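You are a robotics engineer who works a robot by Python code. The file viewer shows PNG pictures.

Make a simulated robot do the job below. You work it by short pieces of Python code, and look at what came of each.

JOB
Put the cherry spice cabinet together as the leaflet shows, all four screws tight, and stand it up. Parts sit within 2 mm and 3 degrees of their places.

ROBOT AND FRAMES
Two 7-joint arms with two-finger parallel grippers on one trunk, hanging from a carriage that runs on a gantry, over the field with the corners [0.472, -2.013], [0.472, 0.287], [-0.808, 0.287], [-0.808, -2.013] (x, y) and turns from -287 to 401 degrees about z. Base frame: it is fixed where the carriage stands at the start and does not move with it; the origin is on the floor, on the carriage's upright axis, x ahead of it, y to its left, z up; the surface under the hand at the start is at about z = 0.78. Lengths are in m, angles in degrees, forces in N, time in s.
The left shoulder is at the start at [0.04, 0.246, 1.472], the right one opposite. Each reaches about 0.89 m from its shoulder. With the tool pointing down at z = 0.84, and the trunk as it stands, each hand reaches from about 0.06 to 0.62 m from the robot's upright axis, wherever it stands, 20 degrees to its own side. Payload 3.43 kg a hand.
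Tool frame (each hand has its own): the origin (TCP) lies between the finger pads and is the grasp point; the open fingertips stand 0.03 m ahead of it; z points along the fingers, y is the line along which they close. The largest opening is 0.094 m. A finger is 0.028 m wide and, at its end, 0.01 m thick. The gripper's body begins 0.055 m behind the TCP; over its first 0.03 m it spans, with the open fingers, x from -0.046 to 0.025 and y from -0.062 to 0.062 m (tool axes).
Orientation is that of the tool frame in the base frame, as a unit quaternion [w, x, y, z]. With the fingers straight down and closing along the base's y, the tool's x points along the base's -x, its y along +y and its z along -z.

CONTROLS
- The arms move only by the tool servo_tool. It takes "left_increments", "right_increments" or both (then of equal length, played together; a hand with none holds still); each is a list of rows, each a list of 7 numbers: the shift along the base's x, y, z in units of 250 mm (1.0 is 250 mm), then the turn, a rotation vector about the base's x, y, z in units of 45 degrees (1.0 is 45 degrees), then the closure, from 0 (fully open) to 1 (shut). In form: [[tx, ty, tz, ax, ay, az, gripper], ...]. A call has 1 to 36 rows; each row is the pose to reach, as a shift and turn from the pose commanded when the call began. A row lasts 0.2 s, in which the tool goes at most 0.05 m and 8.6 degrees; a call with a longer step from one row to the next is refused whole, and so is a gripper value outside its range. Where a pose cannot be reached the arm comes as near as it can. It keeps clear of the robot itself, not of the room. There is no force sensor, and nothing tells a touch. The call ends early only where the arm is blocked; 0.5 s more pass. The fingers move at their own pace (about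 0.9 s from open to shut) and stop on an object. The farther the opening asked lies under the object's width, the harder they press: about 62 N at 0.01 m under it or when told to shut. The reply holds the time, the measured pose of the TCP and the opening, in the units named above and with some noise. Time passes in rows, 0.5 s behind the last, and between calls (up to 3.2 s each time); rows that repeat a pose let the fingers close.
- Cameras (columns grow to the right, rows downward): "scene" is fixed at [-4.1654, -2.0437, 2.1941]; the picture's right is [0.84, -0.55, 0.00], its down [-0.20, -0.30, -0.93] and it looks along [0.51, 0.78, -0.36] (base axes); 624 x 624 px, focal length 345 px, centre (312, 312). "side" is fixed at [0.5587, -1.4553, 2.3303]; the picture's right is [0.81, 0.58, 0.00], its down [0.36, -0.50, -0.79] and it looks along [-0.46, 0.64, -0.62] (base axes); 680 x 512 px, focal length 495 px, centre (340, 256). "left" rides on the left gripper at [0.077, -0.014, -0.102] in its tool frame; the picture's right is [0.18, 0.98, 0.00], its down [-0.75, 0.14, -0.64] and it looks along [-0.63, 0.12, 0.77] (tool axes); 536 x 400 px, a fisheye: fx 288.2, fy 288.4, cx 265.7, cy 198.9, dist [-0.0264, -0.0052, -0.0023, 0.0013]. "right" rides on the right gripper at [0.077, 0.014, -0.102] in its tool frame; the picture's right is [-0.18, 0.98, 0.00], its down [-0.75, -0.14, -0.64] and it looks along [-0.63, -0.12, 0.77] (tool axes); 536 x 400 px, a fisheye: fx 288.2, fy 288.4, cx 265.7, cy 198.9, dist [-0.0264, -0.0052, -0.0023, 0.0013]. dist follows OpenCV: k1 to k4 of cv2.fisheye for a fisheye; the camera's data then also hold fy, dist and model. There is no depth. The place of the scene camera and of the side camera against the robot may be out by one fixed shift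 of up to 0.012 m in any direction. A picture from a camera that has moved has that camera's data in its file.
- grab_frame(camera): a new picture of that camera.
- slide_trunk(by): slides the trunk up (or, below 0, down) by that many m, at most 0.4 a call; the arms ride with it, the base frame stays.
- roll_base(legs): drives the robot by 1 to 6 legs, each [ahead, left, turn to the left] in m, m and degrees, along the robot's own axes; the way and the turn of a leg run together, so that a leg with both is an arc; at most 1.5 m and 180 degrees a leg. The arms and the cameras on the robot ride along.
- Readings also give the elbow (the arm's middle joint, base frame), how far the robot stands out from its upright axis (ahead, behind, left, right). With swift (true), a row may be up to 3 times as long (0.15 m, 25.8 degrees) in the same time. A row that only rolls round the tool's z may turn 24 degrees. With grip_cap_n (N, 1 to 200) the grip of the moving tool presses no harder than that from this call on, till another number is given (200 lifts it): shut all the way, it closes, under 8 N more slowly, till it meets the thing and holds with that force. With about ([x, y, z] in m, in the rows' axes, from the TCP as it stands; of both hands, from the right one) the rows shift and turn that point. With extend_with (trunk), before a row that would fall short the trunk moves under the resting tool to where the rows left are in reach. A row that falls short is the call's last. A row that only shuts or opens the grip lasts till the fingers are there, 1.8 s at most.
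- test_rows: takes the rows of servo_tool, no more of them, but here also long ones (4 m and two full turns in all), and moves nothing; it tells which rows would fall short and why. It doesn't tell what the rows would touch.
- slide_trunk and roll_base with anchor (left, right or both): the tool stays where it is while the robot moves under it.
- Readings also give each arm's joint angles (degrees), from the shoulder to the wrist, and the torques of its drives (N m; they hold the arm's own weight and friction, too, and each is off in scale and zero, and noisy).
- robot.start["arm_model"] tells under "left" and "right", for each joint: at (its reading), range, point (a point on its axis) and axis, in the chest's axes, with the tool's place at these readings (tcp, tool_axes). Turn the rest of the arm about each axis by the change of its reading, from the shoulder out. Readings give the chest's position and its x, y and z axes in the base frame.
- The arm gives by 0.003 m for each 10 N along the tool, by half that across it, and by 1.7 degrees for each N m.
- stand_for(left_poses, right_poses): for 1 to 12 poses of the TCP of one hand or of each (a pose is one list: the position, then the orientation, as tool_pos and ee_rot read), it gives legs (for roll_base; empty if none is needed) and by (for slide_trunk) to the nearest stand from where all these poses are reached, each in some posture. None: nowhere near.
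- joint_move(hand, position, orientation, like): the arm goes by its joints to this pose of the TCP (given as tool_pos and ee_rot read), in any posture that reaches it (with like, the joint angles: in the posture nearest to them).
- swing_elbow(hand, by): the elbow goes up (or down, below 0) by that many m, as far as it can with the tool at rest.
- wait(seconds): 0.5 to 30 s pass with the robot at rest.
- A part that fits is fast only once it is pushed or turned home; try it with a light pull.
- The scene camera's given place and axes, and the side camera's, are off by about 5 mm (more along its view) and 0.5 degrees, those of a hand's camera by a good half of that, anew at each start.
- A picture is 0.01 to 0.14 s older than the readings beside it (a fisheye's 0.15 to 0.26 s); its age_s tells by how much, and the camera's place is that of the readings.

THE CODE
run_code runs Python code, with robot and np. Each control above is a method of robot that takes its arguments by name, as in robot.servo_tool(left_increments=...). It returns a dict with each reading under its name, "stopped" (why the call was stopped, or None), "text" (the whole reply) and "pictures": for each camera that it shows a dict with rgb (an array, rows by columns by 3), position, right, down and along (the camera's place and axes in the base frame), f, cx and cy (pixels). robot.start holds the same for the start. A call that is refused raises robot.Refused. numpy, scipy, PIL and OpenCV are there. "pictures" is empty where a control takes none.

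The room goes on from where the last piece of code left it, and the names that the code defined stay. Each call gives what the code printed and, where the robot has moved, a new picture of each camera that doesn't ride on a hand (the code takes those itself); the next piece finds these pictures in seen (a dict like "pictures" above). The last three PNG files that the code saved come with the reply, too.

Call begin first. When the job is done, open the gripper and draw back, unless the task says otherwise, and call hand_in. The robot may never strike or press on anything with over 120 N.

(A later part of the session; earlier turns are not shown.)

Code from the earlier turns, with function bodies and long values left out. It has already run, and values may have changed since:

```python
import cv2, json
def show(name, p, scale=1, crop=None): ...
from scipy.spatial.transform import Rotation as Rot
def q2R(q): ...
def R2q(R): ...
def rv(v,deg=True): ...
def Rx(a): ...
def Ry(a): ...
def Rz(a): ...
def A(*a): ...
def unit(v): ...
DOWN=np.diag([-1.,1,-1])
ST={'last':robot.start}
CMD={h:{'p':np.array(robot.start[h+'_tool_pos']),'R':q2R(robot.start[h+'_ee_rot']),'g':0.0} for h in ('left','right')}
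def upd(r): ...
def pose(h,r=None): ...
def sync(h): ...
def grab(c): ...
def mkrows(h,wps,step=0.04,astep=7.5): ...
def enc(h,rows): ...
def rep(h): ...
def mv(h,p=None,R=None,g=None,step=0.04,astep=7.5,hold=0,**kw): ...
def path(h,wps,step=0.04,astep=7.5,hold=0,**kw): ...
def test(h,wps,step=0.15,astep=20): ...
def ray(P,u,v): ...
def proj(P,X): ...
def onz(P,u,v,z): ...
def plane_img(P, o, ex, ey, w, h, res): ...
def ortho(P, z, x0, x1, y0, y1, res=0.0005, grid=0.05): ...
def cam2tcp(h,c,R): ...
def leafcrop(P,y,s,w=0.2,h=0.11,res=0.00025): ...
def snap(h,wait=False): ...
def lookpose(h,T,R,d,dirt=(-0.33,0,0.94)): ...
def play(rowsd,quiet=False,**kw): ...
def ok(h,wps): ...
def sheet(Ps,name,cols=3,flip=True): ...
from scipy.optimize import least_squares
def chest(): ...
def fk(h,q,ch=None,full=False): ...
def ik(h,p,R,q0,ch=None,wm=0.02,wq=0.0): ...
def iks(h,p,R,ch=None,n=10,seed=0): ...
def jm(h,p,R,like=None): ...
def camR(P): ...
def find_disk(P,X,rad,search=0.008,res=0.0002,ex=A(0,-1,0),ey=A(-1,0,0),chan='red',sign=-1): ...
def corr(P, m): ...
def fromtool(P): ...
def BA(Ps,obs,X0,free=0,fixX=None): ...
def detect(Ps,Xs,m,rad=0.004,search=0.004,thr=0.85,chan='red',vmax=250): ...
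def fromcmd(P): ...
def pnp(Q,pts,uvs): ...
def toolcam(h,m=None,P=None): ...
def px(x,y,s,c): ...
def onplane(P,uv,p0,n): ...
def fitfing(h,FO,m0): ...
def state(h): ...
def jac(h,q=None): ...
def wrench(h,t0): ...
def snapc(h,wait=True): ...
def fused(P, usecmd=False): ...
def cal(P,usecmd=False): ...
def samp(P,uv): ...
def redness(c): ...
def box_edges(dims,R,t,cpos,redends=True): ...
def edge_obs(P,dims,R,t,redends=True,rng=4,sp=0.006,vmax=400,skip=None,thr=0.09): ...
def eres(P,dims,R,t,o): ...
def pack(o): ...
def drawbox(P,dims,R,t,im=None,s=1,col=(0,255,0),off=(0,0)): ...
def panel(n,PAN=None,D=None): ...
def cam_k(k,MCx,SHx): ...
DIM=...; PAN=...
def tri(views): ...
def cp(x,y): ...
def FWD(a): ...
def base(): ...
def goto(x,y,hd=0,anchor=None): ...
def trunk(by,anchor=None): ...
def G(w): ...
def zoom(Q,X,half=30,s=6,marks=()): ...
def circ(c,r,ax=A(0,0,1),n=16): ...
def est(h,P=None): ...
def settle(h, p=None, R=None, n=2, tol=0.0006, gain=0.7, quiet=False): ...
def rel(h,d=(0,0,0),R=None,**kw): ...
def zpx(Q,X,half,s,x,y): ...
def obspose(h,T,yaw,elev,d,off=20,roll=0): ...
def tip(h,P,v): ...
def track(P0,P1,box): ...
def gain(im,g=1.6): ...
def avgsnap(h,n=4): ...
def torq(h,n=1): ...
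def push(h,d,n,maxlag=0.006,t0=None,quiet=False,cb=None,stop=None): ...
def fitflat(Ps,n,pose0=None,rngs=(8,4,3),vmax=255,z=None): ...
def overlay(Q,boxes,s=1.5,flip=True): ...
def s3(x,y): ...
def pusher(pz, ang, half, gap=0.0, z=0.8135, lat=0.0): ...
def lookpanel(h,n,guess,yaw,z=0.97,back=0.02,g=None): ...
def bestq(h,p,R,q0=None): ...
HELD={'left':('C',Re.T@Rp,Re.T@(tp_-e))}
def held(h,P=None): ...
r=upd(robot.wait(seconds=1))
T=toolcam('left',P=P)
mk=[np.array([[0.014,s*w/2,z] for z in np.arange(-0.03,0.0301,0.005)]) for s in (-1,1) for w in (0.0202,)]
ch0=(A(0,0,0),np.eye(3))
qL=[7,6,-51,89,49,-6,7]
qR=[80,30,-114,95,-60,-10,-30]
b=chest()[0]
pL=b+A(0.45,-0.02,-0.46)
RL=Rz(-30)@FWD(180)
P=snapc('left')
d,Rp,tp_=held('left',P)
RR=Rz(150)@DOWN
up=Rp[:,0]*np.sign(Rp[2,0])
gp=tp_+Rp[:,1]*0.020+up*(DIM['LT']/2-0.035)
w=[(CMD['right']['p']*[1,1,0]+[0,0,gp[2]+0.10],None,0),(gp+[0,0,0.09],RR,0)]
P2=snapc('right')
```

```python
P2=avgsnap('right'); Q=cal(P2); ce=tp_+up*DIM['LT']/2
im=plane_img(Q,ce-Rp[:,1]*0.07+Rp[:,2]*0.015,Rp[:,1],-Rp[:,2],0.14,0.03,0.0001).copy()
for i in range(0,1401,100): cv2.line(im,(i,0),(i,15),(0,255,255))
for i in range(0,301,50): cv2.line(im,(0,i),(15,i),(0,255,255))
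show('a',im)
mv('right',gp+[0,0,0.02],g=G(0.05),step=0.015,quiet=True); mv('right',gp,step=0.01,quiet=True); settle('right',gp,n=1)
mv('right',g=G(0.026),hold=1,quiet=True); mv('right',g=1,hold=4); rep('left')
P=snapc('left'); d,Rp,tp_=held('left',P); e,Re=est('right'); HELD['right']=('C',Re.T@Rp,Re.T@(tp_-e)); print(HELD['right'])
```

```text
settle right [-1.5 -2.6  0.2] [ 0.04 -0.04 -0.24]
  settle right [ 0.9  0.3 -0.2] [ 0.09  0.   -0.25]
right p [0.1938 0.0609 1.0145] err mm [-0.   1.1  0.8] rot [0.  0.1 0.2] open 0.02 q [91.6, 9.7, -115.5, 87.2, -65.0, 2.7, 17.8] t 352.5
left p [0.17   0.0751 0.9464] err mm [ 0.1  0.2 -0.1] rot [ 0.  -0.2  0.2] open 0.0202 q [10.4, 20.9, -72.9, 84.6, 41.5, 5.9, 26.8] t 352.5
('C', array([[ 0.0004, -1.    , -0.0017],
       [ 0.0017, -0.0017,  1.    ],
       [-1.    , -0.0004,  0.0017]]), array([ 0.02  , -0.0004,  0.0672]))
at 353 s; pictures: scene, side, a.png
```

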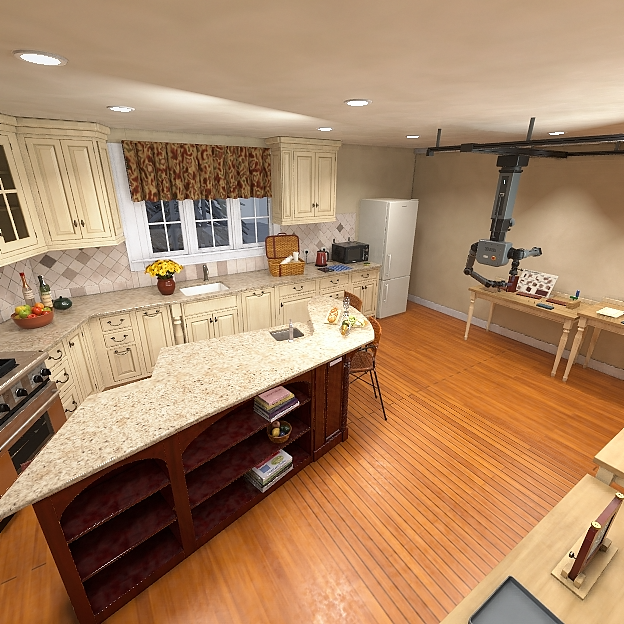

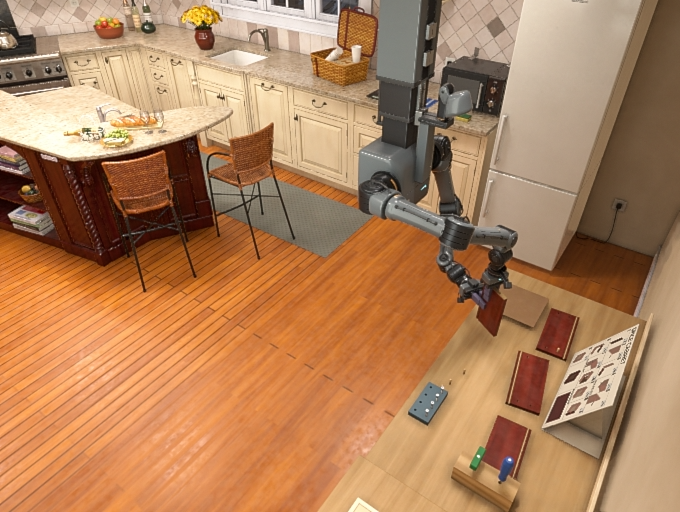

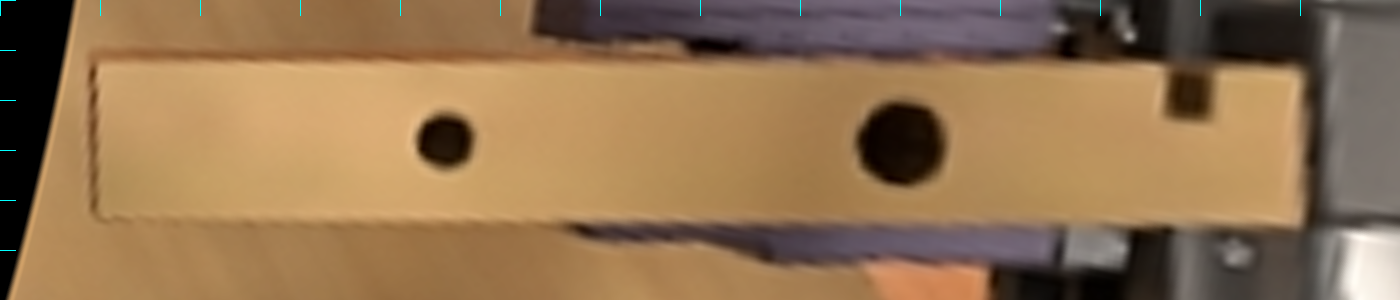

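```python
mv('left',g=G(0.06),hold=2,quiet=True)
rel('left',CMD['left']['R']@A(0,0,-0.07),step=0.02,quiet=True)
w=[(CMD['left']['p']+[-0.02,0.20,0.04],Rz(-30)@Ry(-60)@DOWN,0)]
if ok('left',w): path('left',w,quiet=True)
b=chest()[0]
w=[(b+A(0.44,-0.12,0)*1+A(0,0,1.06-b[2]),Rz(90)@DOWN,None),(None,Rz(4.8)@DOWN,None)]
if ok('right',w): path('right',w,step=0.02,astep=6)
goto(0.0,0.24)
P=snapc('right'); d,Rp,tp_=held('right',P); print(Rp,tp_)
```

```text
right p [ 0.1617 -0.0257  1.0602] err mm [0.1 0.1 0.2] rot [ 0.  -0.1  0.5] open 0.02 q [92.6, 27.6, -108.5, 105.3, -72.7, -2.4, 161.8] t 363.6
base [-0.0066  0.2419  0.1   ] chest [-0.0056, 0.2412, 1.4094] [('left', array([0.3596, 0.4573, 0.9872])), ('right', array([0.434 , 0.123 , 1.0612]))]
[[-0.0019  0.9963 -0.0854]
 [ 0.0029  0.0854  0.9963]
 [ 1.      0.0016 -0.0031]] [0.4148 0.1219 0.9927]
at 367 s; pictures: scene, side
```

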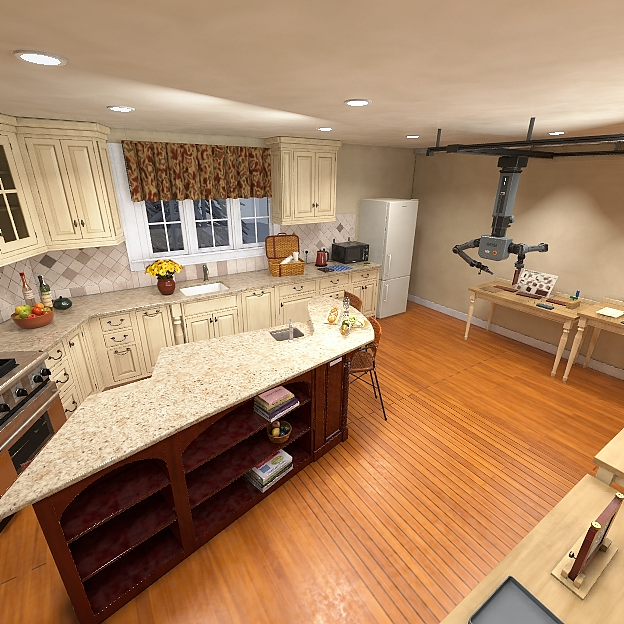

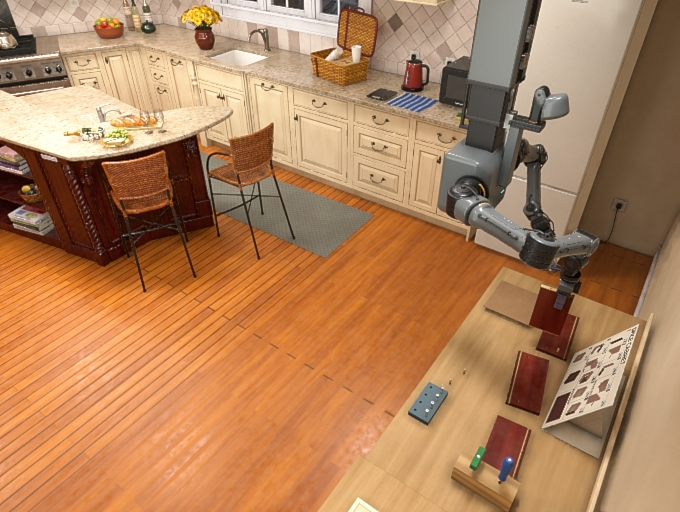

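```python
def hits(c,X,box,pad=0.0015):
    d,R,t=box; hd=np.array(d)/2+pad; o=R.T@(c-t); D=(X-c)@R
    with np.errstate(divide='ignore',invalid='ignore'):
        t1=(-hd-o)/D; t2=(hd-o)/D
    tn=np.minimum(t1,t2).max(-1); tf=np.maximum(t1,t2).min(-1)
    return (tn<tf)&(tf>0)
def side_holes(): return [A(sx*0.115,y,0.008) for sx in(-1,1) for y in(0.02,-0.025)]
def scenefit(Ps,objs,rngs=(6,3,3),sp=0.005,camsd=(0.0006,0.002),holes=True,verbose=True):
    # objs: name -> dict(d,R,t,red,sd(6: t xyz, r xyz)), returns refined objs and cameras
    names=list(objs); Q0=[cal(P) for P in Ps]; x=np.zeros(6*(len(names)+len(Ps)))
    sd=np.r_[np.concatenate([objs[n]['sd'] for n in names]),np.tile([camsd[0]]*3+[camsd[1]]*3,len(Ps))]
    def un(x):
        x=x.reshape(-1,6); B={n:(objs[n]['d'],Rot.from_rotvec(x[i,3:]).as_matrix()@objs[n]['R'],objs[n]['t']+x[i,:3]) for i,n in enumerate(names)}
        Qs=[]
        for k,Q in enumerate(Q0):
            y=x[len(names)+k]; Qn=dict(Q); Qn['position']=Q['position']+y[:3]; Qn['right'],Qn['down'],Qn['along']=(Rot.from_rotvec(y[3:]).as_matrix()@camR(Q)).T; Qs.append(Qn)
        return B,Qs
    for Q in Q0: samp(Q,np.zeros((1,1,2)))
    for rng in rngs:
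        B,Qs=un(x); EO=[]; HO=[]
        for k,Q in enumerate(Qs):
            for n in names:
                o=edge_obs(Q,*B[n],redends=objs[n]['red'],rng=rng,sp=sp,vmax=255)
                if o:
                    S,uv,nr=pack(o); X=B[n][2]+(S*np.array(B[n][0])/2)@B[n][1].T; keep=np.ones(len(S),bool)
                    for n2 in names:
                        if n2!=n: keep&=~hits(Q['position'],X,B[n2])
                    if keep.sum(): EO.append((k,n,(S[keep],uv[keep],nr[keep])))
                for hl_,rad,nrm in objs[n].get('holes',[]):
                    d,R,t=B[n]; X=t+R@hl_; nn=R@nrm; uv=proj(Q,X)
                    if not(8<uv[0]<528 and 6<uv[1]<250) or unit(Q['position']-X)@nn<0.3: continue
                    if any(hits(Q['position'],(X+nn*0.002)[None],B[n2],0.004)[0] and (B[n2][2]-X)@nn>0 for n2 in names if n2!=n): continue
                    ex=R[:,1]; ey=np.cross(nn,ex)
                    Y,sc,_=find_disk(Q,X,rad,0.003,ex=ex,ey=ey,chan='red' if objs[n]['red'] else 'gray')
                    if Y is not None and sc>0.85: HO.append((k,n,hl_,proj(Q,Y)))
        def f(x):
            B,Qs=un(x)
            return np.concatenate([eres(Qs[k],*B[n],o)*0.6 for k,n,o in EO]+[proj(Qs[k],B[n][2]+B[n][1]@hl_)-uv for k,n,hl_,uv in HO]+[x/sd*0.25])
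        s=least_squares(f,x,loss='cauchy',f_scale=0.4,x_scale=0.001); x=s.x
    B,Qs=un(x); cov=np.sqrt(np.diag(np.linalg.inv(s.jac.T@s.jac))).reshape(-1,6)*0.25
    if verbose:
        print('edges',[(k,n,len(o[0]),round(float(np.median(np.abs(eres(Qs[k],*B[n],o)))),2)) for k,n,o in EO],'holes',[(k,n) for k,n,_,_ in HO])
        for i,n in enumerate(names+list(range(len(Ps)))): print('  ',n,np.round(x[6*i:6*i+3]*1000,1),np.round(np.degrees(x[6*i+3:6*i+6]),2),'sd',np.round(cov[i,:3]*1000,1),np.round(np.degrees(cov[i,3:]),2))
    return B,Qs
def obj(box,red,sd=(.002,.002,.002,.02,.02,.02),holes=()): return dict(d=box[0],R=box[1],t=box[2],red=red,sd=np.array(sd),holes=list(holes))
FLAT=(.002,.002,.0001,.0003,.0003,.01)
def toolfor(h,Rp,tp):
    n,Rr,tr=HELD[h]; R=Rp@Rr.T; return tp-R@tr,R
def onside(Abox,sx,hover=0.0):
    # short panel pose on side's end sx (+1/-1 in the side's x), groove face toward the middle
    d,R,t=Abox; Rp=np.c_[np.cross(R[:,1],-sx*R[:,0]),R[:,1],-sx*R[:,0]]
    return Rp,t+R@A(sx*0.115,0,0.008+DIM['LT']/2+hover)
DIM['LT']=0.206
Rp,tq=onside(panel('A'),1,0.024); p,R=toolfor('right',Rp,tq)
if ok('right',[(p,R,None)]): path('right',[(p+[0,0,0.03],R,None),(p,R,None)],step=0.01); settle('right',p,R,n=1)
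J=panel('A')[2]+panel('A')[1]@A(0.115,0,0.03)
V=[]
for yaw,el in((-85,22),(-10,16)):
    p,R=obspose('left',J,yaw,el,0.27,off=22)
    w=[(p+R@A(0,0,-0.05)+[0,0,0.03],R,0),(p,R,0)]
    if yaw==-10:
        pm,Rm=obspose('left',J,-45,20,0.31,off=22); w=[(pm,Rm,0)]+w
    if ok('left',w): path('left',w,hold=1); V.append(avgsnap('left',2))
B,Qs=scenefit(V,{'A':obj(panel('A'),True,FLAT,[(x,0.0037,A(0,0,1)) for x in side_holes()]),'C':obj(held('right'),False)})
show('a',np.hstack([overlay(Q,B.values(),1.4)[150:] for Q in Qs]))
```

```text
right p [0.4923 0.1358 0.9893] err mm [ 2.1  1.1 -0.9] rot [-0.2 -0.2  0.2] open 0.02 q [86.0, 19.7, -112.4, 85.1, -66.1, -1.9, 151.1] t 369.6
  settle right [-1.8 -2.1  2.3] [ 0.17  0.15 -0.11]
  settle right [0.9 0.8 0.7] [ 0.21  0.15 -0.14]
left p [0.4519 0.251  0.9024] err mm [-0.2 -3.3 -1. ] rot [-0.2 -0.2 -0.2] open 0.094 q [43.0, 30.4, -75.7, 80.9, -39.5, 0.8, 33.1] t 374.6
left p [0.3425 0.151  0.8875] err mm [ 2.4  3.  -2.6] rot [-0.  -0.2 -0.2] open 0.094 q [3.9, 2.4, -79.3, 84.3, 61.8, -38.7, 10.8] t 378.4
edges [(0, 'A', 47, 0.04), (0, 'C', 45, 0.08), (1, 'A', 54, 0.12), (1, 'C', 18, 0.06)] holes [(1, 'A')]
   A [ 0.3  0.  -0. ] [-0.    0.   -0.28] sd [0.5 0.7 0.1] [0.02 0.02 0.13]
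   C [ 1.3 -2.1 -0.3] [ 0.01 -0.34 -1.82] sd [0.6 0.7 0.3] [0.17 0.17 0.48]
   0 [0.  0.6 0.7] [-0.01 -0.05  0.01] sd [0.5 0.8 0.3] [0.09 0.11 0.1 ]
   1 [-0.2 -0.3  0.3] [ 0.02 -0.04 -0.02] sd [0.5 0.6 0.4] [0.08 0.1  0.1 ]
at 379 s; pictures: scene, side, a.png
```

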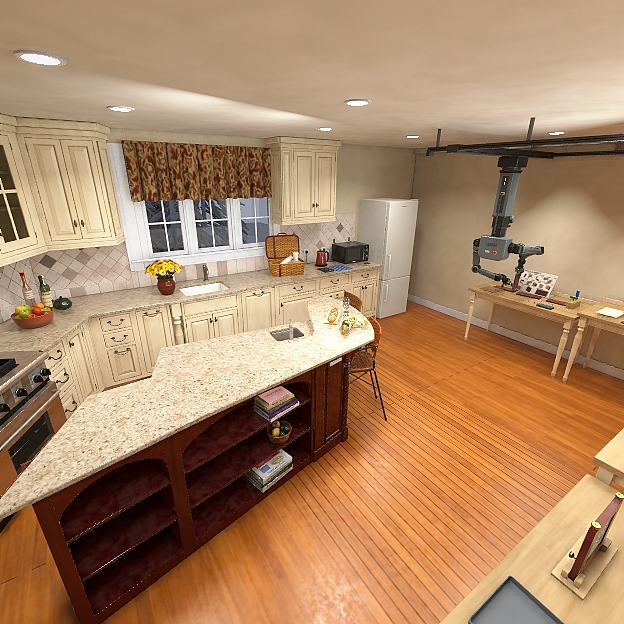

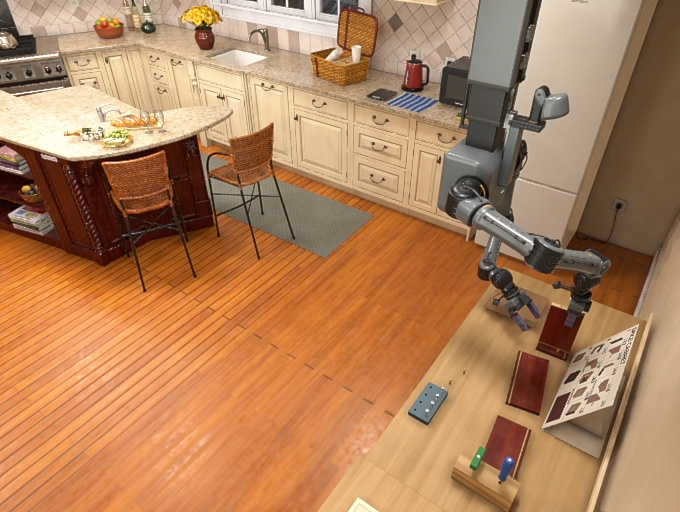

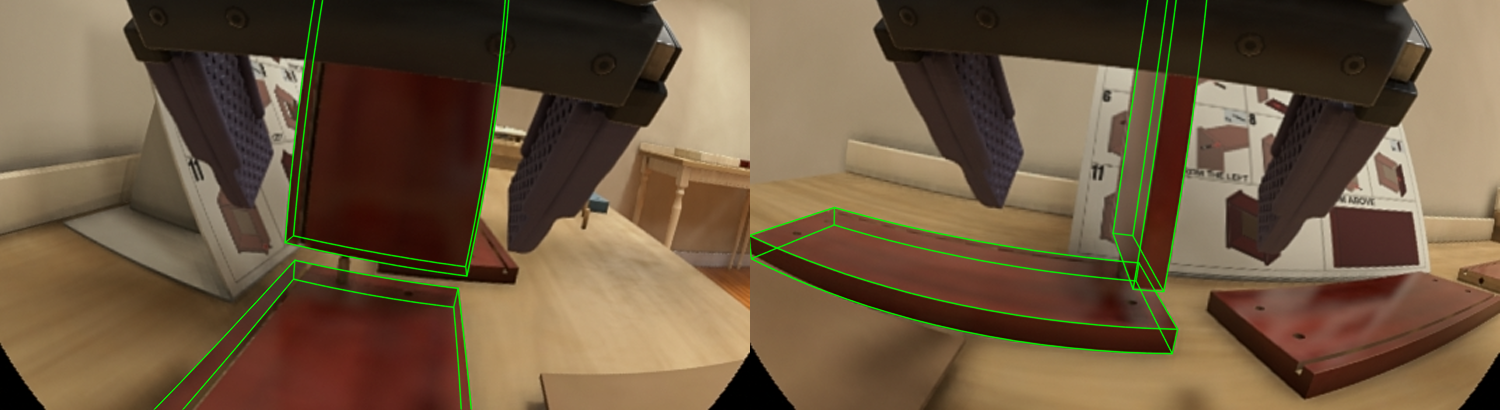

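```python
SH_=[(x,0.0037,A(0,0,1)) for x in side_holes()]
B,Qs=scenefit(V,{'A':obj(panel('A'),True,FLAT,SH_),'C':obj(held('right'),False,(.002,.001,.002,.003,.01,.003))})
def relpose(B,a,c,sx):
    dA,RA,tA=B[a]; dC,RC,tC=B[c]; s=-np.sign(RC[:,0]@RA[:,2])
    out=[]
    for y in (0.02,-0.025):
        out.append(RA.T@(tC+RC@A(s*dC[0]/2,y,0)-tA)-A(sx*0.115,y,0.008))
    Rw,_=onside(B[a],sx); 
    if Rw[:,0]@RC[:,0]<0: Rw=Rw@np.diag([-1,1,-1.])
    print('dowel hole off mm (side axes)',np.round(out[0]*1000,2),'screw hole',np.round(out[1]*1000,2),'rot',np.round(np.degrees(Rot.from_matrix(RC@Rw.T).as_rotvec()),2))
    return RA@out[0],RC@Rw.T
relpose(B,'A','C',1)
def edgepts(box,sp=0.005):
    d,R,t=box; hd=np.array(d)/2; out=[]
    for ax in range(3):
        a,b=[i for i in range(3) if i!=ax]
        for sa in(-1,1):
            for sb in(-1,1):
                n=int(d[ax]/sp)+2; S=np.zeros((n,3)); S[:,a]=sa; S[:,b]=sb; S[:,ax]=np.linspace(-1,1,n); out.append(t+(S*hd)@R.T)
    return np.vstack(out)
hA=B['A'][2]+B['A'][1]@A(0.115,0.02,0.008)
mk=[edgepts(B['A']),edgepts(B['C']),circ(hA,.004),circ(hA+[0,0,.018],.004)]
show('a',gain(np.hstack([zoom(Qs[0],hA+[-.02,0,0.01],75,5,mk)[::-1,::-1][150:600],zoom(Qs[1],hA+[-.04,0,0.01],45,5,mk)[::-1,::-1]])))
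```

```text
edges [(0, 'A', 46, 0.03), (0, 'C', 43, 0.07), (1, 'A', 54, 0.13), (1, 'C', 18, 0.09)] holes [(1, 'A')]
   A [ 0.4  0.3 -0. ] [ 0.    0.   -0.35] sd [0.5 0.7 0.1] [0.02 0.02 0.13]
   C [ 1.3 -0.3  0.5] [ 0.02 -0.29 -0.09] sd [0.6 0.6 0.3] [0.12 0.16 0.19]
   0 [-0.   3.3  0.3] [-0.28 -0.02  0.05] sd [0.5 0.7 0.4] [0.09 0.1  0.11]
   1 [-0.1 -0.2  0.2] [ 0.05 -0.04 -0.02] sd [0.5 0.5 0.4] [0.08 0.1  0.1 ]
dowel hole off mm (side axes) [ 0.1   0.11 23.22] screw hole [ 0.35  0.11 23.11] rot [ 0.12 -0.13  0.32]
at 379 s; pictures: a.png
```

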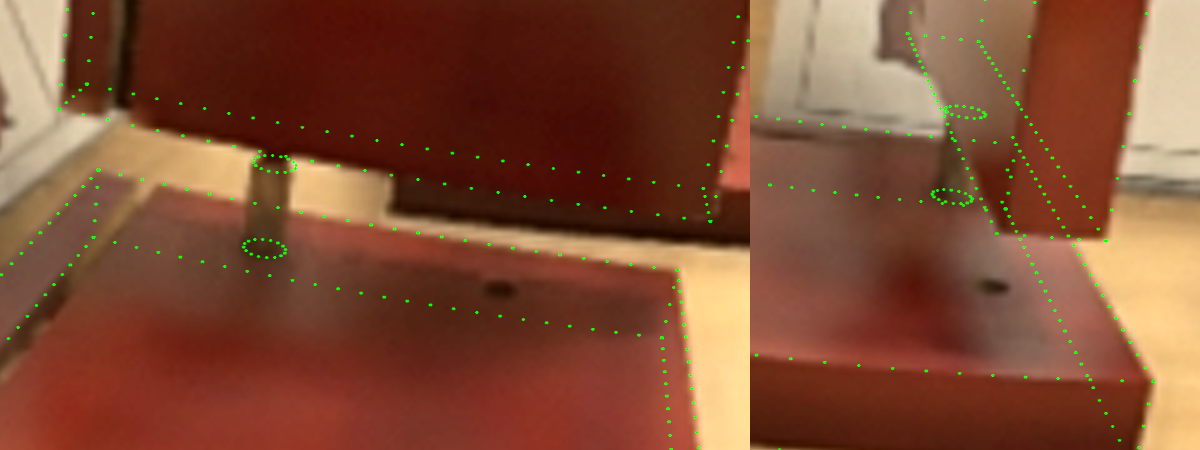

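```python
rel('right',(0.0004,0,0),R=Rz(-0.3),quiet=True)
z0=est('right')[0][2]; print('home z about',z0-0.0232)
o=push('right',(0,0,-0.002),20,maxlag=0.008)
PL=avgsnap('left',2); show('a',gain(zoom(cal(PL),hA+[-.04,0,0.01],45,5)[::-1,::-1]))
```

```text
home z about 0.966593432387627
0 cmd [0.4894 0.1333 0.9899] at [0.4898 0.1344 0.9878] lag -2.0 F [-1. -0. -0.] rot [ 0.1  0.1 -0.1] 
1 cmd [0.4894 0.1333 0.9879] at [0.4906 0.1332 0.9867] lag -1.1 F [ 0.  1. -1.] rot [ 0.1  0.1 -0.1] 
2 cmd [0.4894 0.1333 0.9859] at [0.4891 0.1341 0.9847] lag -1.2 F [-3. -2.  1.] rot [ 0.1  0.1 -0.1] 
3 cmd [0.4894 0.1333 0.9839] at [0.4887 0.1335 0.9823] lag -1.6 F [-2. -0. -1.] rot [ 0.3  0.1 -0.1] 
4 cmd [0.4894 0.1333 0.9819] at [0.4893 0.134  0.982 ] lag 0.1 F [ 2.  0. -5.] rot [ 0.1  0.1 -0.2] 
5 cmd [0.4894 0.1333 0.9799] at [0.4907 0.1348 0.9808] lag 1.0 F [ 1.  1. -8.] rot [ 0.1  0.2 -0.1] 
6 cmd [0.4894 0.1333 0.9779] at [0.4891 0.1345 0.9799] lag 2.1 F [-2. -2. -7.] rot [ 0.1  0.2 -0.1] 
7 cmd [0.4894 0.1333 0.9759] at [0.4901 0.135  0.9787] lag 2.9 F [  1.   0. -11.] rot [ 0.   0.4 -0.1] 
8 cmd [0.4894 0.1333 0.9739] at [0.4894 0.1353 0.9771] lag 3.2 F [  1.   0. -13.] rot [-0.   0.5 -0.1] 
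9 cmd [0.4894 0.1333 0.9719] at [0.4904 0.1347 0.9773] lag 5.4 F [  2.  -1. -18.] rot [ 0.   0.4 -0.1] 
10 cmd [0.4894 0.1333 0.9699] at [0.4902 0.1353 0.975 ] lag 5.2 F [  2.  -1. -20.] rot [-0.1  0.6 -0.2] 
11 cmd [0.4894 0.1333 0.9679] at [0.4909 0.1334 0.9746] lag 6.8 F [  4.   1. -22.] rot [-0.1  0.6 -0.1] 
12 cmd [0.4894 0.1333 0.9659] at [0.491  0.1354 0.9732] lag 7.3 F [  2.  -1. -23.] rot [-0.2  0.7 -0.2] 
13 cmd [0.4894 0.1333 0.9639] at [0.4911 0.1344 0.9731] lag 9.3 F [  5.   1. -26.] rot [-0.1  0.6 -0.1]
at 387 s; pictures: scene, side, a.png
```

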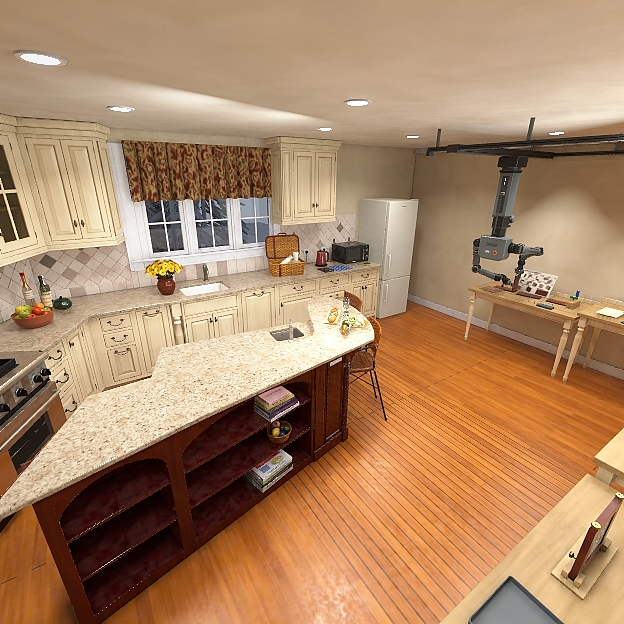

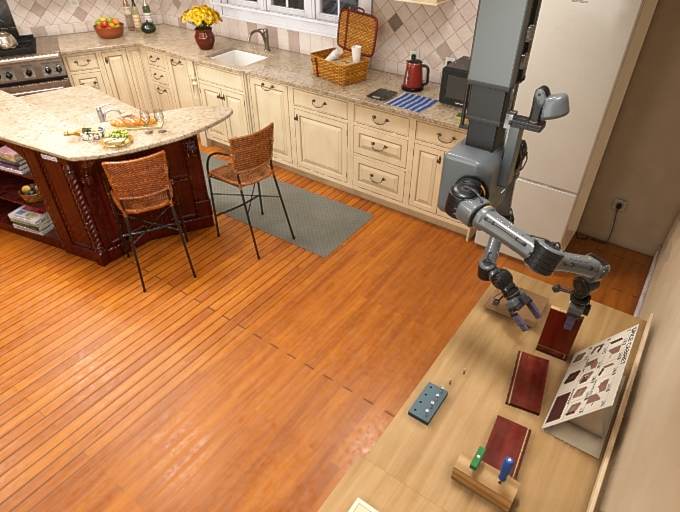

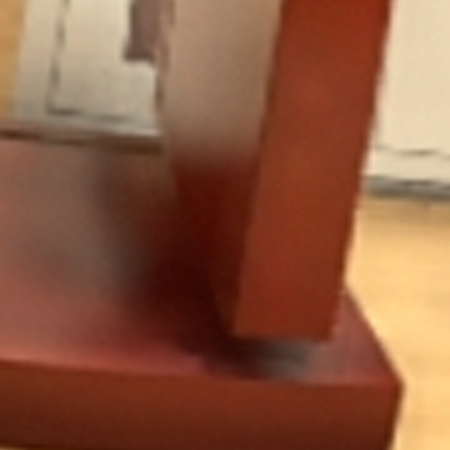

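```python
o=push('right',(0,0,-0.002),12,maxlag=0.0175)
PL=avgsnap('left',2); show('a',gain(zoom(cal(PL),hA+[-.04,0,0.01],45,5)[::-1,::-1]))
```

```text
0 cmd [0.4894 0.1333 0.9619] at [0.4899 0.1352 0.9728] lag 11.0 F [ 3.  2. -4.] rot [-0.1  0.6 -0.1] 
1 cmd [0.4894 0.1333 0.9599] at [0.4908 0.1342 0.9712] lag 11.3 F [ 1. -0. -5.] rot [ 0.   0.7 -0.1] 
2 cmd [0.4894 0.1333 0.9579] at [0.4913 0.1351 0.9691] lag 11.3 F [ 2.  3. -9.] rot [-0.1  0.6 -0.1] 
3 cmd [0.4894 0.1333 0.9559] at [0.4909 0.1356 0.9679] lag 12.0 F [  4.   3. -11.] rot [-0.2  0.7 -0.1] 
4 cmd [0.4894 0.1333 0.9539] at [0.4917 0.1354 0.9675] lag 13.7 F [  3.   0. -14.] rot [-0.   0.7 -0.1] 
5 cmd [0.4894 0.1333 0.9519] at [0.4918 0.1351 0.9664] lag 14.6 F [  5.   3. -17.] rot [-0.1  0.4 -0.1] 
6 cmd [0.4894 0.1333 0.9499] at [0.4926 0.1357 0.9662] lag 16.4 F [  3.   1. -20.] rot [ 0.   0.1 -0.1] 
7 cmd [0.4894 0.1333 0.9479] at [0.4925 0.1359 0.9654] lag 17.6 F [  3.   1. -21.] rot [ 0.  -0.2 -0.1]
at 392 s; pictures: scene, side, a.png
```

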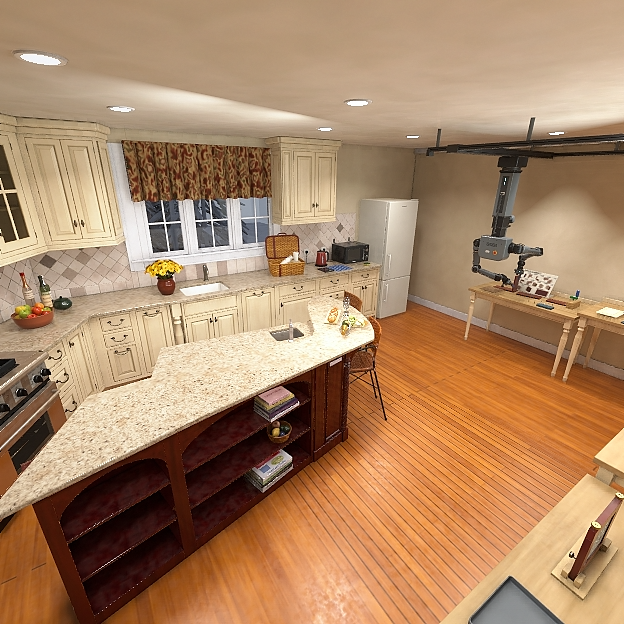

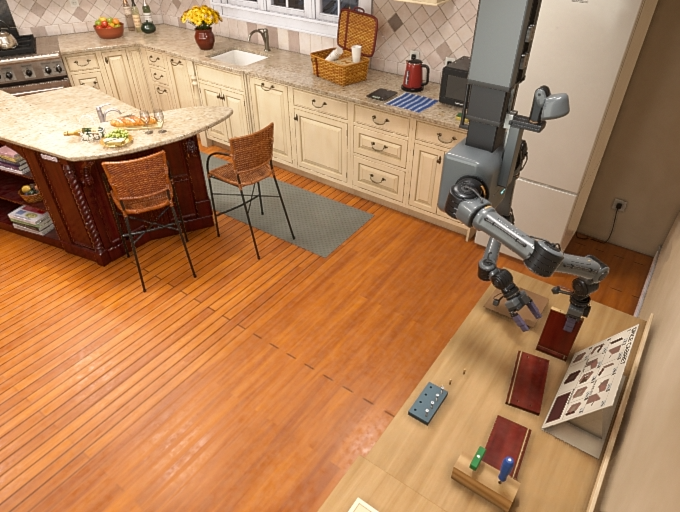

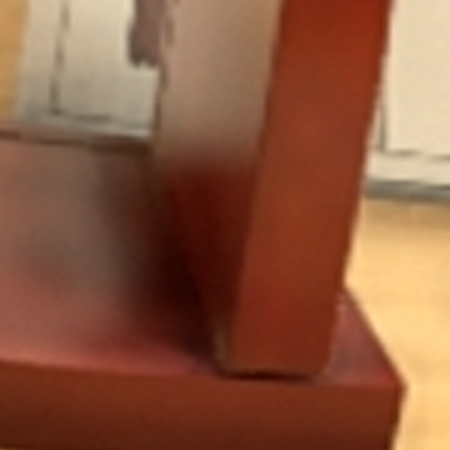

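```python
o=push('right',(0,0,-0.0015),3,maxlag=0.0215)
PL=avgsnap('left',2); im1=gain(zoom(cal(PL),hA+[-.07,0,0.005],25,8)[::-1,::-1])
e=o[-1][0]; mv('right',A(CMD['right']['p'][0],CMD['right']['p'][1],e[2]),step=0.004,hold=1)
PL=avgsnap('left',2); im2=gain(zoom(cal(PL),hA+[-.07,0,0.005],25,8)[::-1,::-1])
show('a',np.hstack([im1,im2]))
```

```text
0 cmd [0.4894 0.1333 0.9464] at [0.4933 0.1357 0.9644] lag 18.0 F [-2. -0. -1.] rot [-0.1 -0.3 -0.1] 
1 cmd [0.4894 0.1333 0.9449] at [0.4932 0.136  0.9625] lag 17.6 F [ 1.  1. -2.] rot [-0.  -0.7 -0.1] 
2 cmd [0.4894 0.1333 0.9434] at [0.493  0.1353 0.9608] lag 17.5 F [ 1.  2. -3.] rot [-0.  -0.6 -0.1] 
right p [0.4916 0.1341 0.9611] err mm [2.2 0.8 0.3] rot [ 0.2 -1.1 -0.1] open 0.0198 q [82.6, 19.4, -113.4, 82.8, -62.9, -4.6, 149.8] t 395.4
at 396 s; pictures: scene, side, a.png
```

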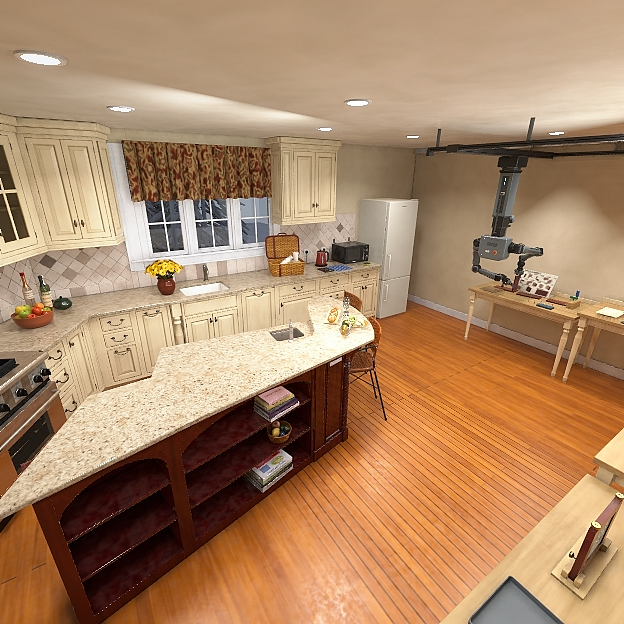

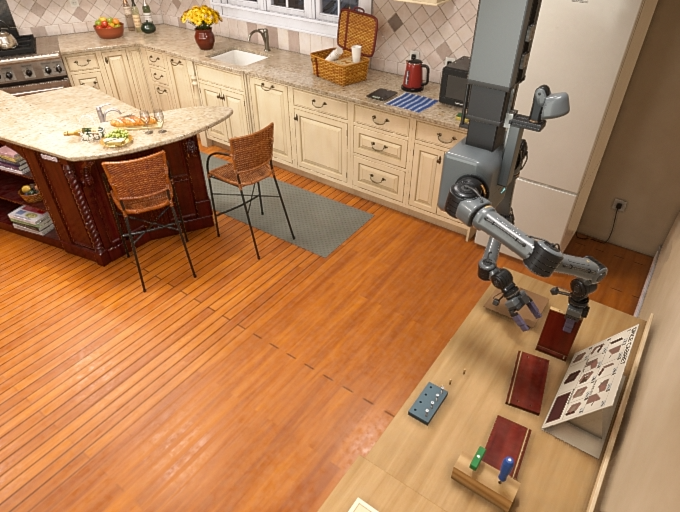

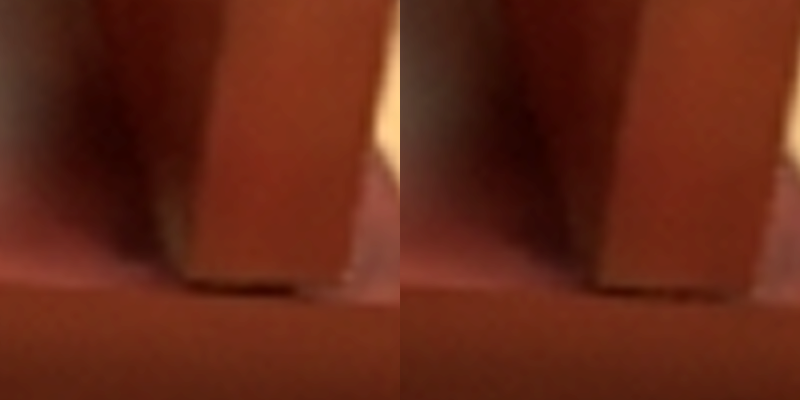

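```python
mv('right',g=G(0.045),hold=2,quiet=True); rel('right',(0,0,0.085),step=0.015,quiet=True)
PL=avgsnap('left',2); im0=gain(zoom(cal(PL),hA+[-.07,0,0.005],25,8)[::-1,::-1])
cA=B['A'][2]+B['A'][1]@A(0.115,0.0,0)
mv('right',A(cA[0],cA[1],1.042),g=1,hold=4,quiet=True); settle('right',n=1)
def comp(h,target,gain=0.5):
    # keep the true xy at target while pressing
    def cb():
        e=est(h)[0]; d=(np.array(target)-e)*[1,1,0]
        if np.linalg.norm(d)>0.0012: CMD_ADJ[h]=d*gain
        return ''
    return cb
def press(h,n,maxlag,step=0.002,xy=None,quiet=False,t0=None):
    t0=torq(h,2) if t0 is None else t0; xy=est(h)[0] if xy is None else xy; adj=np.zeros(3); out=[]
    for i in range(n):
        rel(h,A(0,0,-step)+adj,quiet=True); e,Re=est(h); lag=e[2]-CMD[h]['p'][2]; w=wrench(h,t0); out.append((e,lag,w))
        adj=(xy-e)*[1,1,0]; adj=adj*0.4*(np.linalg.norm(adj)>0.001)
        if not quiet: print(i,'at',e,'lag %.1f'%(lag*1000),'F',np.round(w[:3],0),'rot',np.round(np.degrees(Rot.from_matrix(Re@CMD[h]['R'].T).as_rotvec()),1))
        if lag>maxlag: break
    return out
c0=CMD['right']['p'].copy()
o=press('right',16,0.021,0.0025)
PL=avgsnap('left',2); im1=gain(zoom(cal(PL),hA+[-.07,0,0.005],25,8)[::-1,::-1])
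mv('right',c0+[0,0,0.01],step=0.005,quiet=True)
PL=avgsnap('left',2); im2=gain(zoom(cal(PL),hA+[-.07,0,0.005],25,8)[::-1,::-1])
show('a',np.hstack([im0,im1,im2]))
```

```text
settle right [-1.  -2.3  1.5] [-0.27 -0.02  0.23]
  settle right [-0.5  0.2 -0.4] [ 0.12 -0.34  0.03]
0 at [0.4699 0.1343 1.0392] lag -1.4 F [ 2. -1.  1.] rot [ 0.   0.4 -0.3]
1 at [0.4711 0.1331 1.0363] lag -1.8 F [ 1.  1. -1.] rot [-0.   0.3 -0.2]
2 at [0.4711 0.1313 1.0338] lag -1.8 F [-2. -2.  1.] rot [-0.   0.2 -0.3]
3 at [0.4697 0.1331 1.0327] lag -0.4 F [ 2.  1. -4.] rot [-0.   0.2 -0.3]
4 at [0.4701 0.1333 1.0327] lag 2.1 F [  1.   2. -11.] rot [-0.   0.1 -0.3]
5 at [0.4704 0.1327 1.0327] lag 4.7 F [  4.  -0. -16.] rot [ 0.   0.1 -0.3]
6 at [0.4713 0.133  1.0333] lag 7.8 F [  3.   0. -21.] rot [ 0.   0.3 -0.3]
7 at [0.4716 0.1331 1.0334] lag 10.3 F [  8.   3. -29.] rot [ 0.1  0.3 -0.3]
8 at [0.4716 0.1331 1.0334] lag 12.8 F [  8.   3. -38.] rot [ 0.1  0.3 -0.3]
9 at [0.4716 0.1331 1.0333] lag 15.2 F [  9.   3. -42.] rot [ 0.1  0.3 -0.3]
10 at [0.4714 0.1329 1.0331] lag 17.5 F [ 11.   3. -48.] rot [ 0.1  0.3 -0.3]
11 at [0.4715 0.1329 1.0332] lag 20.1 F [ 14.   5. -55.] rot [ 0.1  0.3 -0.3]
12 at [0.4711 0.1329 1.033 ] lag 22.4 F [ 15.   5. -58.] rot [ 0.2  0.2 -0.2]
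at 412 s; pictures: scene, side, a.png
```

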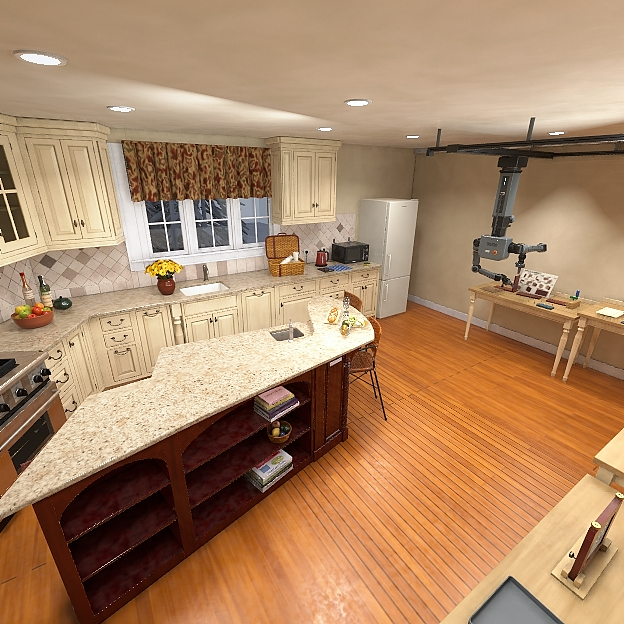

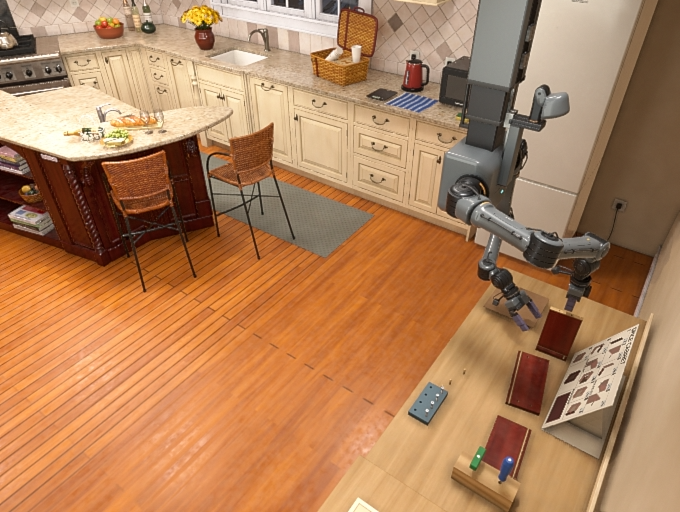

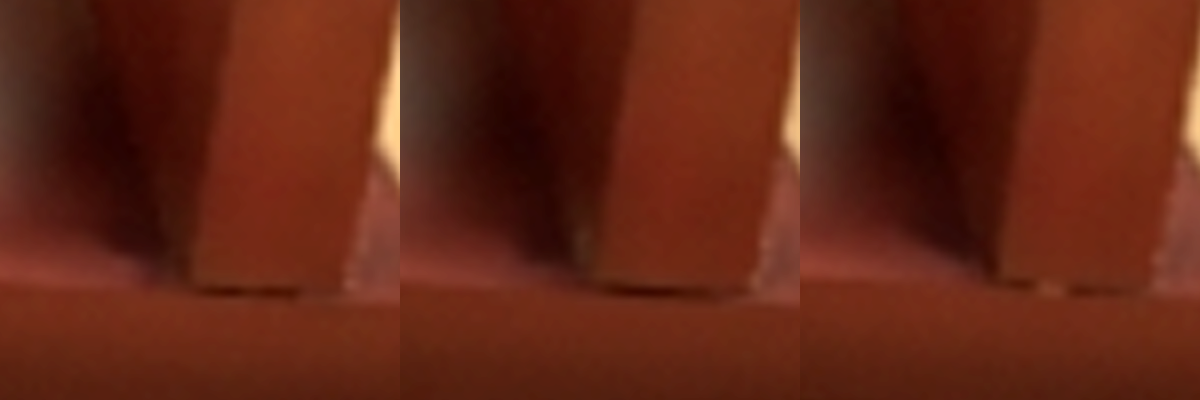

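```python
PAN['A']=A(B['A'][2][0],B['A'][2][1],np.degrees(np.arctan2(B['A'][1][1,0],B['A'][1][0,0]))); DIM['LT']=0.2065
path('left',[(CMD['left']['p']+[-0.04,0.12,0.08],None,0),((0.34,0.45,1.0),Rz(-20)@Ry(-60)@DOWN,0)],quiet=True)
w=[(CMD['right']['p']+[0,0,0.06],None,None),((0.40,0.0,1.12),Rz(60)@DOWN,0),((0.33,-0.12,1.15),Rz(120)@DOWN,0)]
if ok('right',w): path('right',w,quiet=True)
goto(-0.22,-0.02); trunk(-0.09)
dA,RA,tA=panel('A'); yawA=PAN['A'][2]+90
gL=tA+RA@A(0.115,-0.06+0.042,0.087); RL=Rz(yawA)@FWD(0); print(gL,yawA)
for p in (gL-RL[:,2]*0.14,gL): print([(np.round(q).astype(int).tolist(),round(m),e) for q,m,e in iks('left',p,RL,n=8)])
print(ST['last']['left_joint angles'])
```

```text
base [-0.2107 -0.0244  0.5   ] chest [-0.2148, -0.0206, 1.4111] [('left', array([0.1313, 0.1928, 1.0024])), ('right', array([ 0.1211, -0.3802,  1.1483]))]
chest [-0.215, -0.0218, 1.321] [('left', array([0.1324, 0.1921, 0.9109])), ('right', array([ 0.1207, -0.3796,  1.0599]))]
[0.4521 0.1315 0.875 ] 4.425525243265852
[([10, 18, -62, 80, 62, -6, -153], 19, array([-0.1081,  0.3056,  0.9978])), ([-12, -12, -8, 87, 9, 16, 169], 3, array([-0.2166,  0.1498,  0.9916]))]
[([36, 12, -83, 48, 58, -19, -123], 26, array([0.0228, 0.269 , 1.049 ])), ([13, -17, 10, 61, -2, 18, 161], 6, array([-0.0731,  0.1295,  1.0113]))]
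[-3.5, 66.3, -65.9, 129.6, 38.0, -26.9, 35.6]
at 424 s; pictures: scene, side
```

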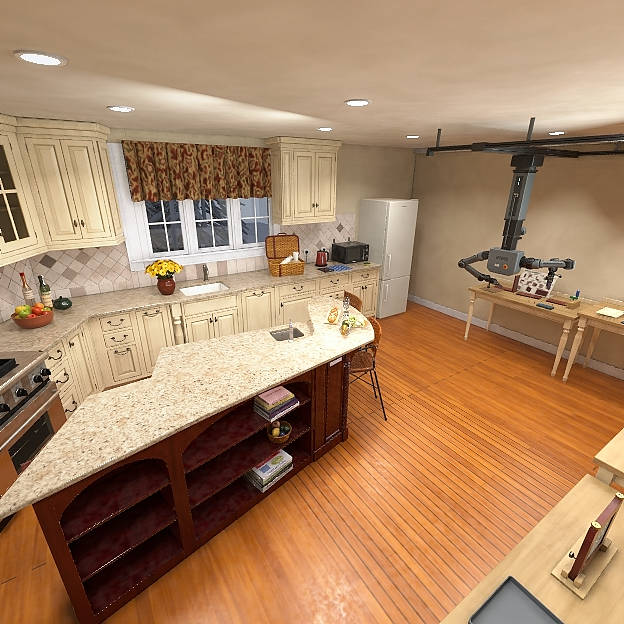

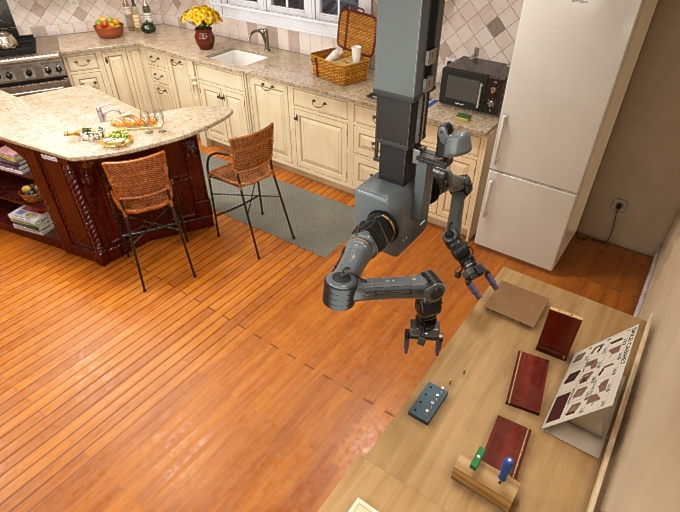

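```python
p0=gL-RL[:,2]*0.15+[0,0,0.07]
w=[(p0,Rz(yawA)@FWD(180),0),(p0,Rz(yawA)@FWD(270),0),(p0,RL,0),(gL-RL[:,2]*0.11,RL,0)]
if ok('left',w): path('left',w,hold=1)
P=avgsnap('left',2)
Rp,tq=onside(panel('A'),1); boxC=(panel('C')[0],Rp,tq)
show('a',overlay(cal(P),[panel('A'),boxC],1.3,False))
```

```text
left p [0.3414 0.122  0.8789] err mm [-1.  -1.1  3.9] rot [ 0.  -0.1  0.1] open 0.094 q [20.9, 20.2, -75.9, 73.7, 67.4, -15.3, -143.8] t 431.1
at 432 s; pictures: scene, side, a.png
```

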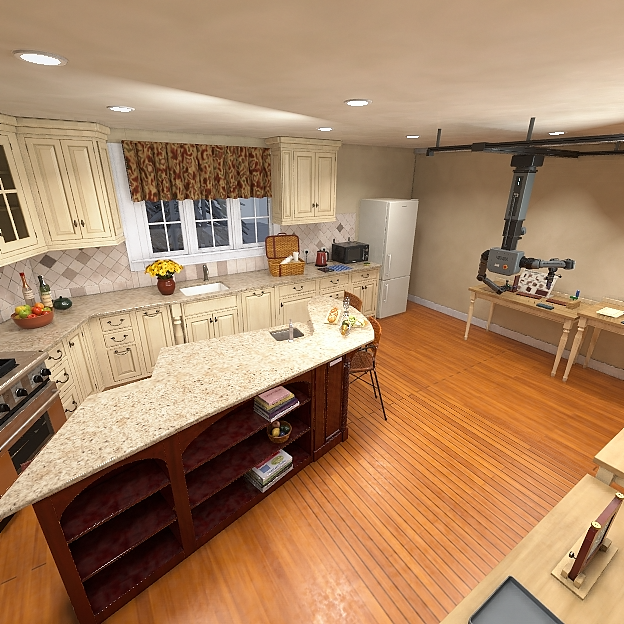

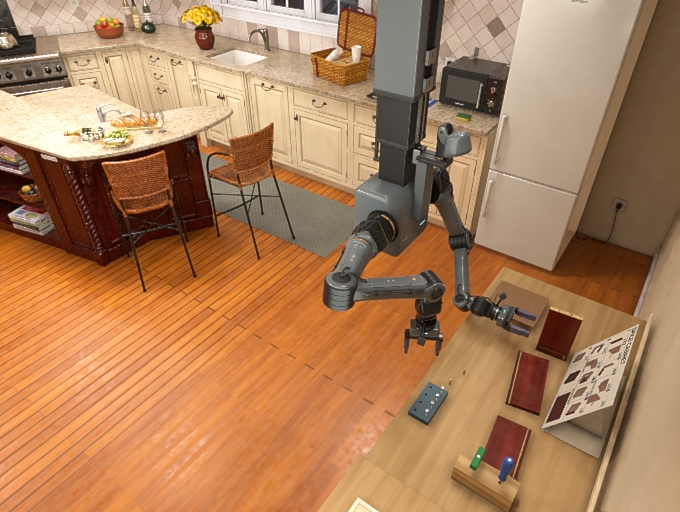

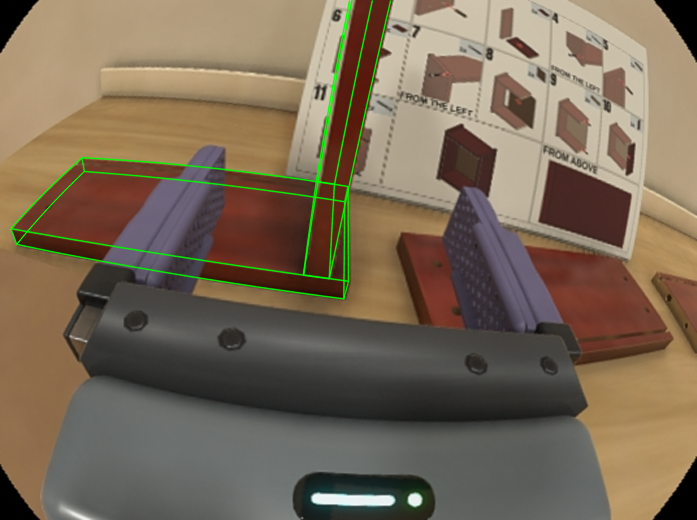

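```python
mv('left',gL,g=G(0.05),step=0.012,quiet=True); settle('left',gL,RL,n=2)
mv('left',g=G(0.026),hold=1,quiet=True); mv('left',g=1,hold=4)
e,Re=est('left'); HELD['left']=('C',Re.T@Rp,Re.T@(tq-e)); HA_=(Re.T@RA,Re.T@(tA-e))
def heldA(P=None):
    e,Re=est('left',P); return dA,Re@HA_[0],e+Re@HA_[1]
t0=torq('left',3)
rel('left',(0,0,0.02),step=0.003,hold=2); print(wrench('left',t0))
w=[((0.25,-0.15,1.0),Rz(60)@Ry(-40)@DOWN,0)]
p,R=obspose('right',(0.44,0.2,0.83),60,15,0.42,off=25); w.append((p,R,0)); print(p)
if ok('right',w): path('right',w,hold=1)
P=avgsnap('right',2); show('a',overlay(cal(P),[heldA(),held('left')],2)[300:])
```

```text
settle left [ 0.6 -1.3 -1. ] [-0.01  0.02  0.01]
  settle left [-0.1  0.7 -0.7] [ 0.06 -0.03  0.05]
  settle left [-1.4 -0.4  0.2] [0.01 0.03 0.03]
left p [0.4527 0.131  0.8741] err mm [ 0.3 -0.1  0.3] rot [-0.1 -0.  -0.1] open 0.02 q [30.6, 11.1, -69.7, 50.1, 53.9, -10.5, -132.2] t 439.8
left p [0.4516 0.1318 0.8932] err mm [-0.8  0.7 -0.6] rot [-0.3  0.2  0. ] open 0.0199 q [30.7, 13.9, -69.7, 56.5, 53.8, -13.7, -134.7] t 442.9
[ 1.4208 -1.9299  7.3345  0.1986  0.5088 -0.1786]
[ 0.2847 -0.0299  0.9318]
right p [ 0.2855 -0.0301  0.9309] err mm [ 0.8 -0.2 -0.9] rot [-0.2  0.2 -0.2] open 0.0943 q [76.8, 36.7, -114.6, 103.2, -8.3, -14.6, 79.5] t 446.8
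at 447 s; pictures: scene, side, a.png
```

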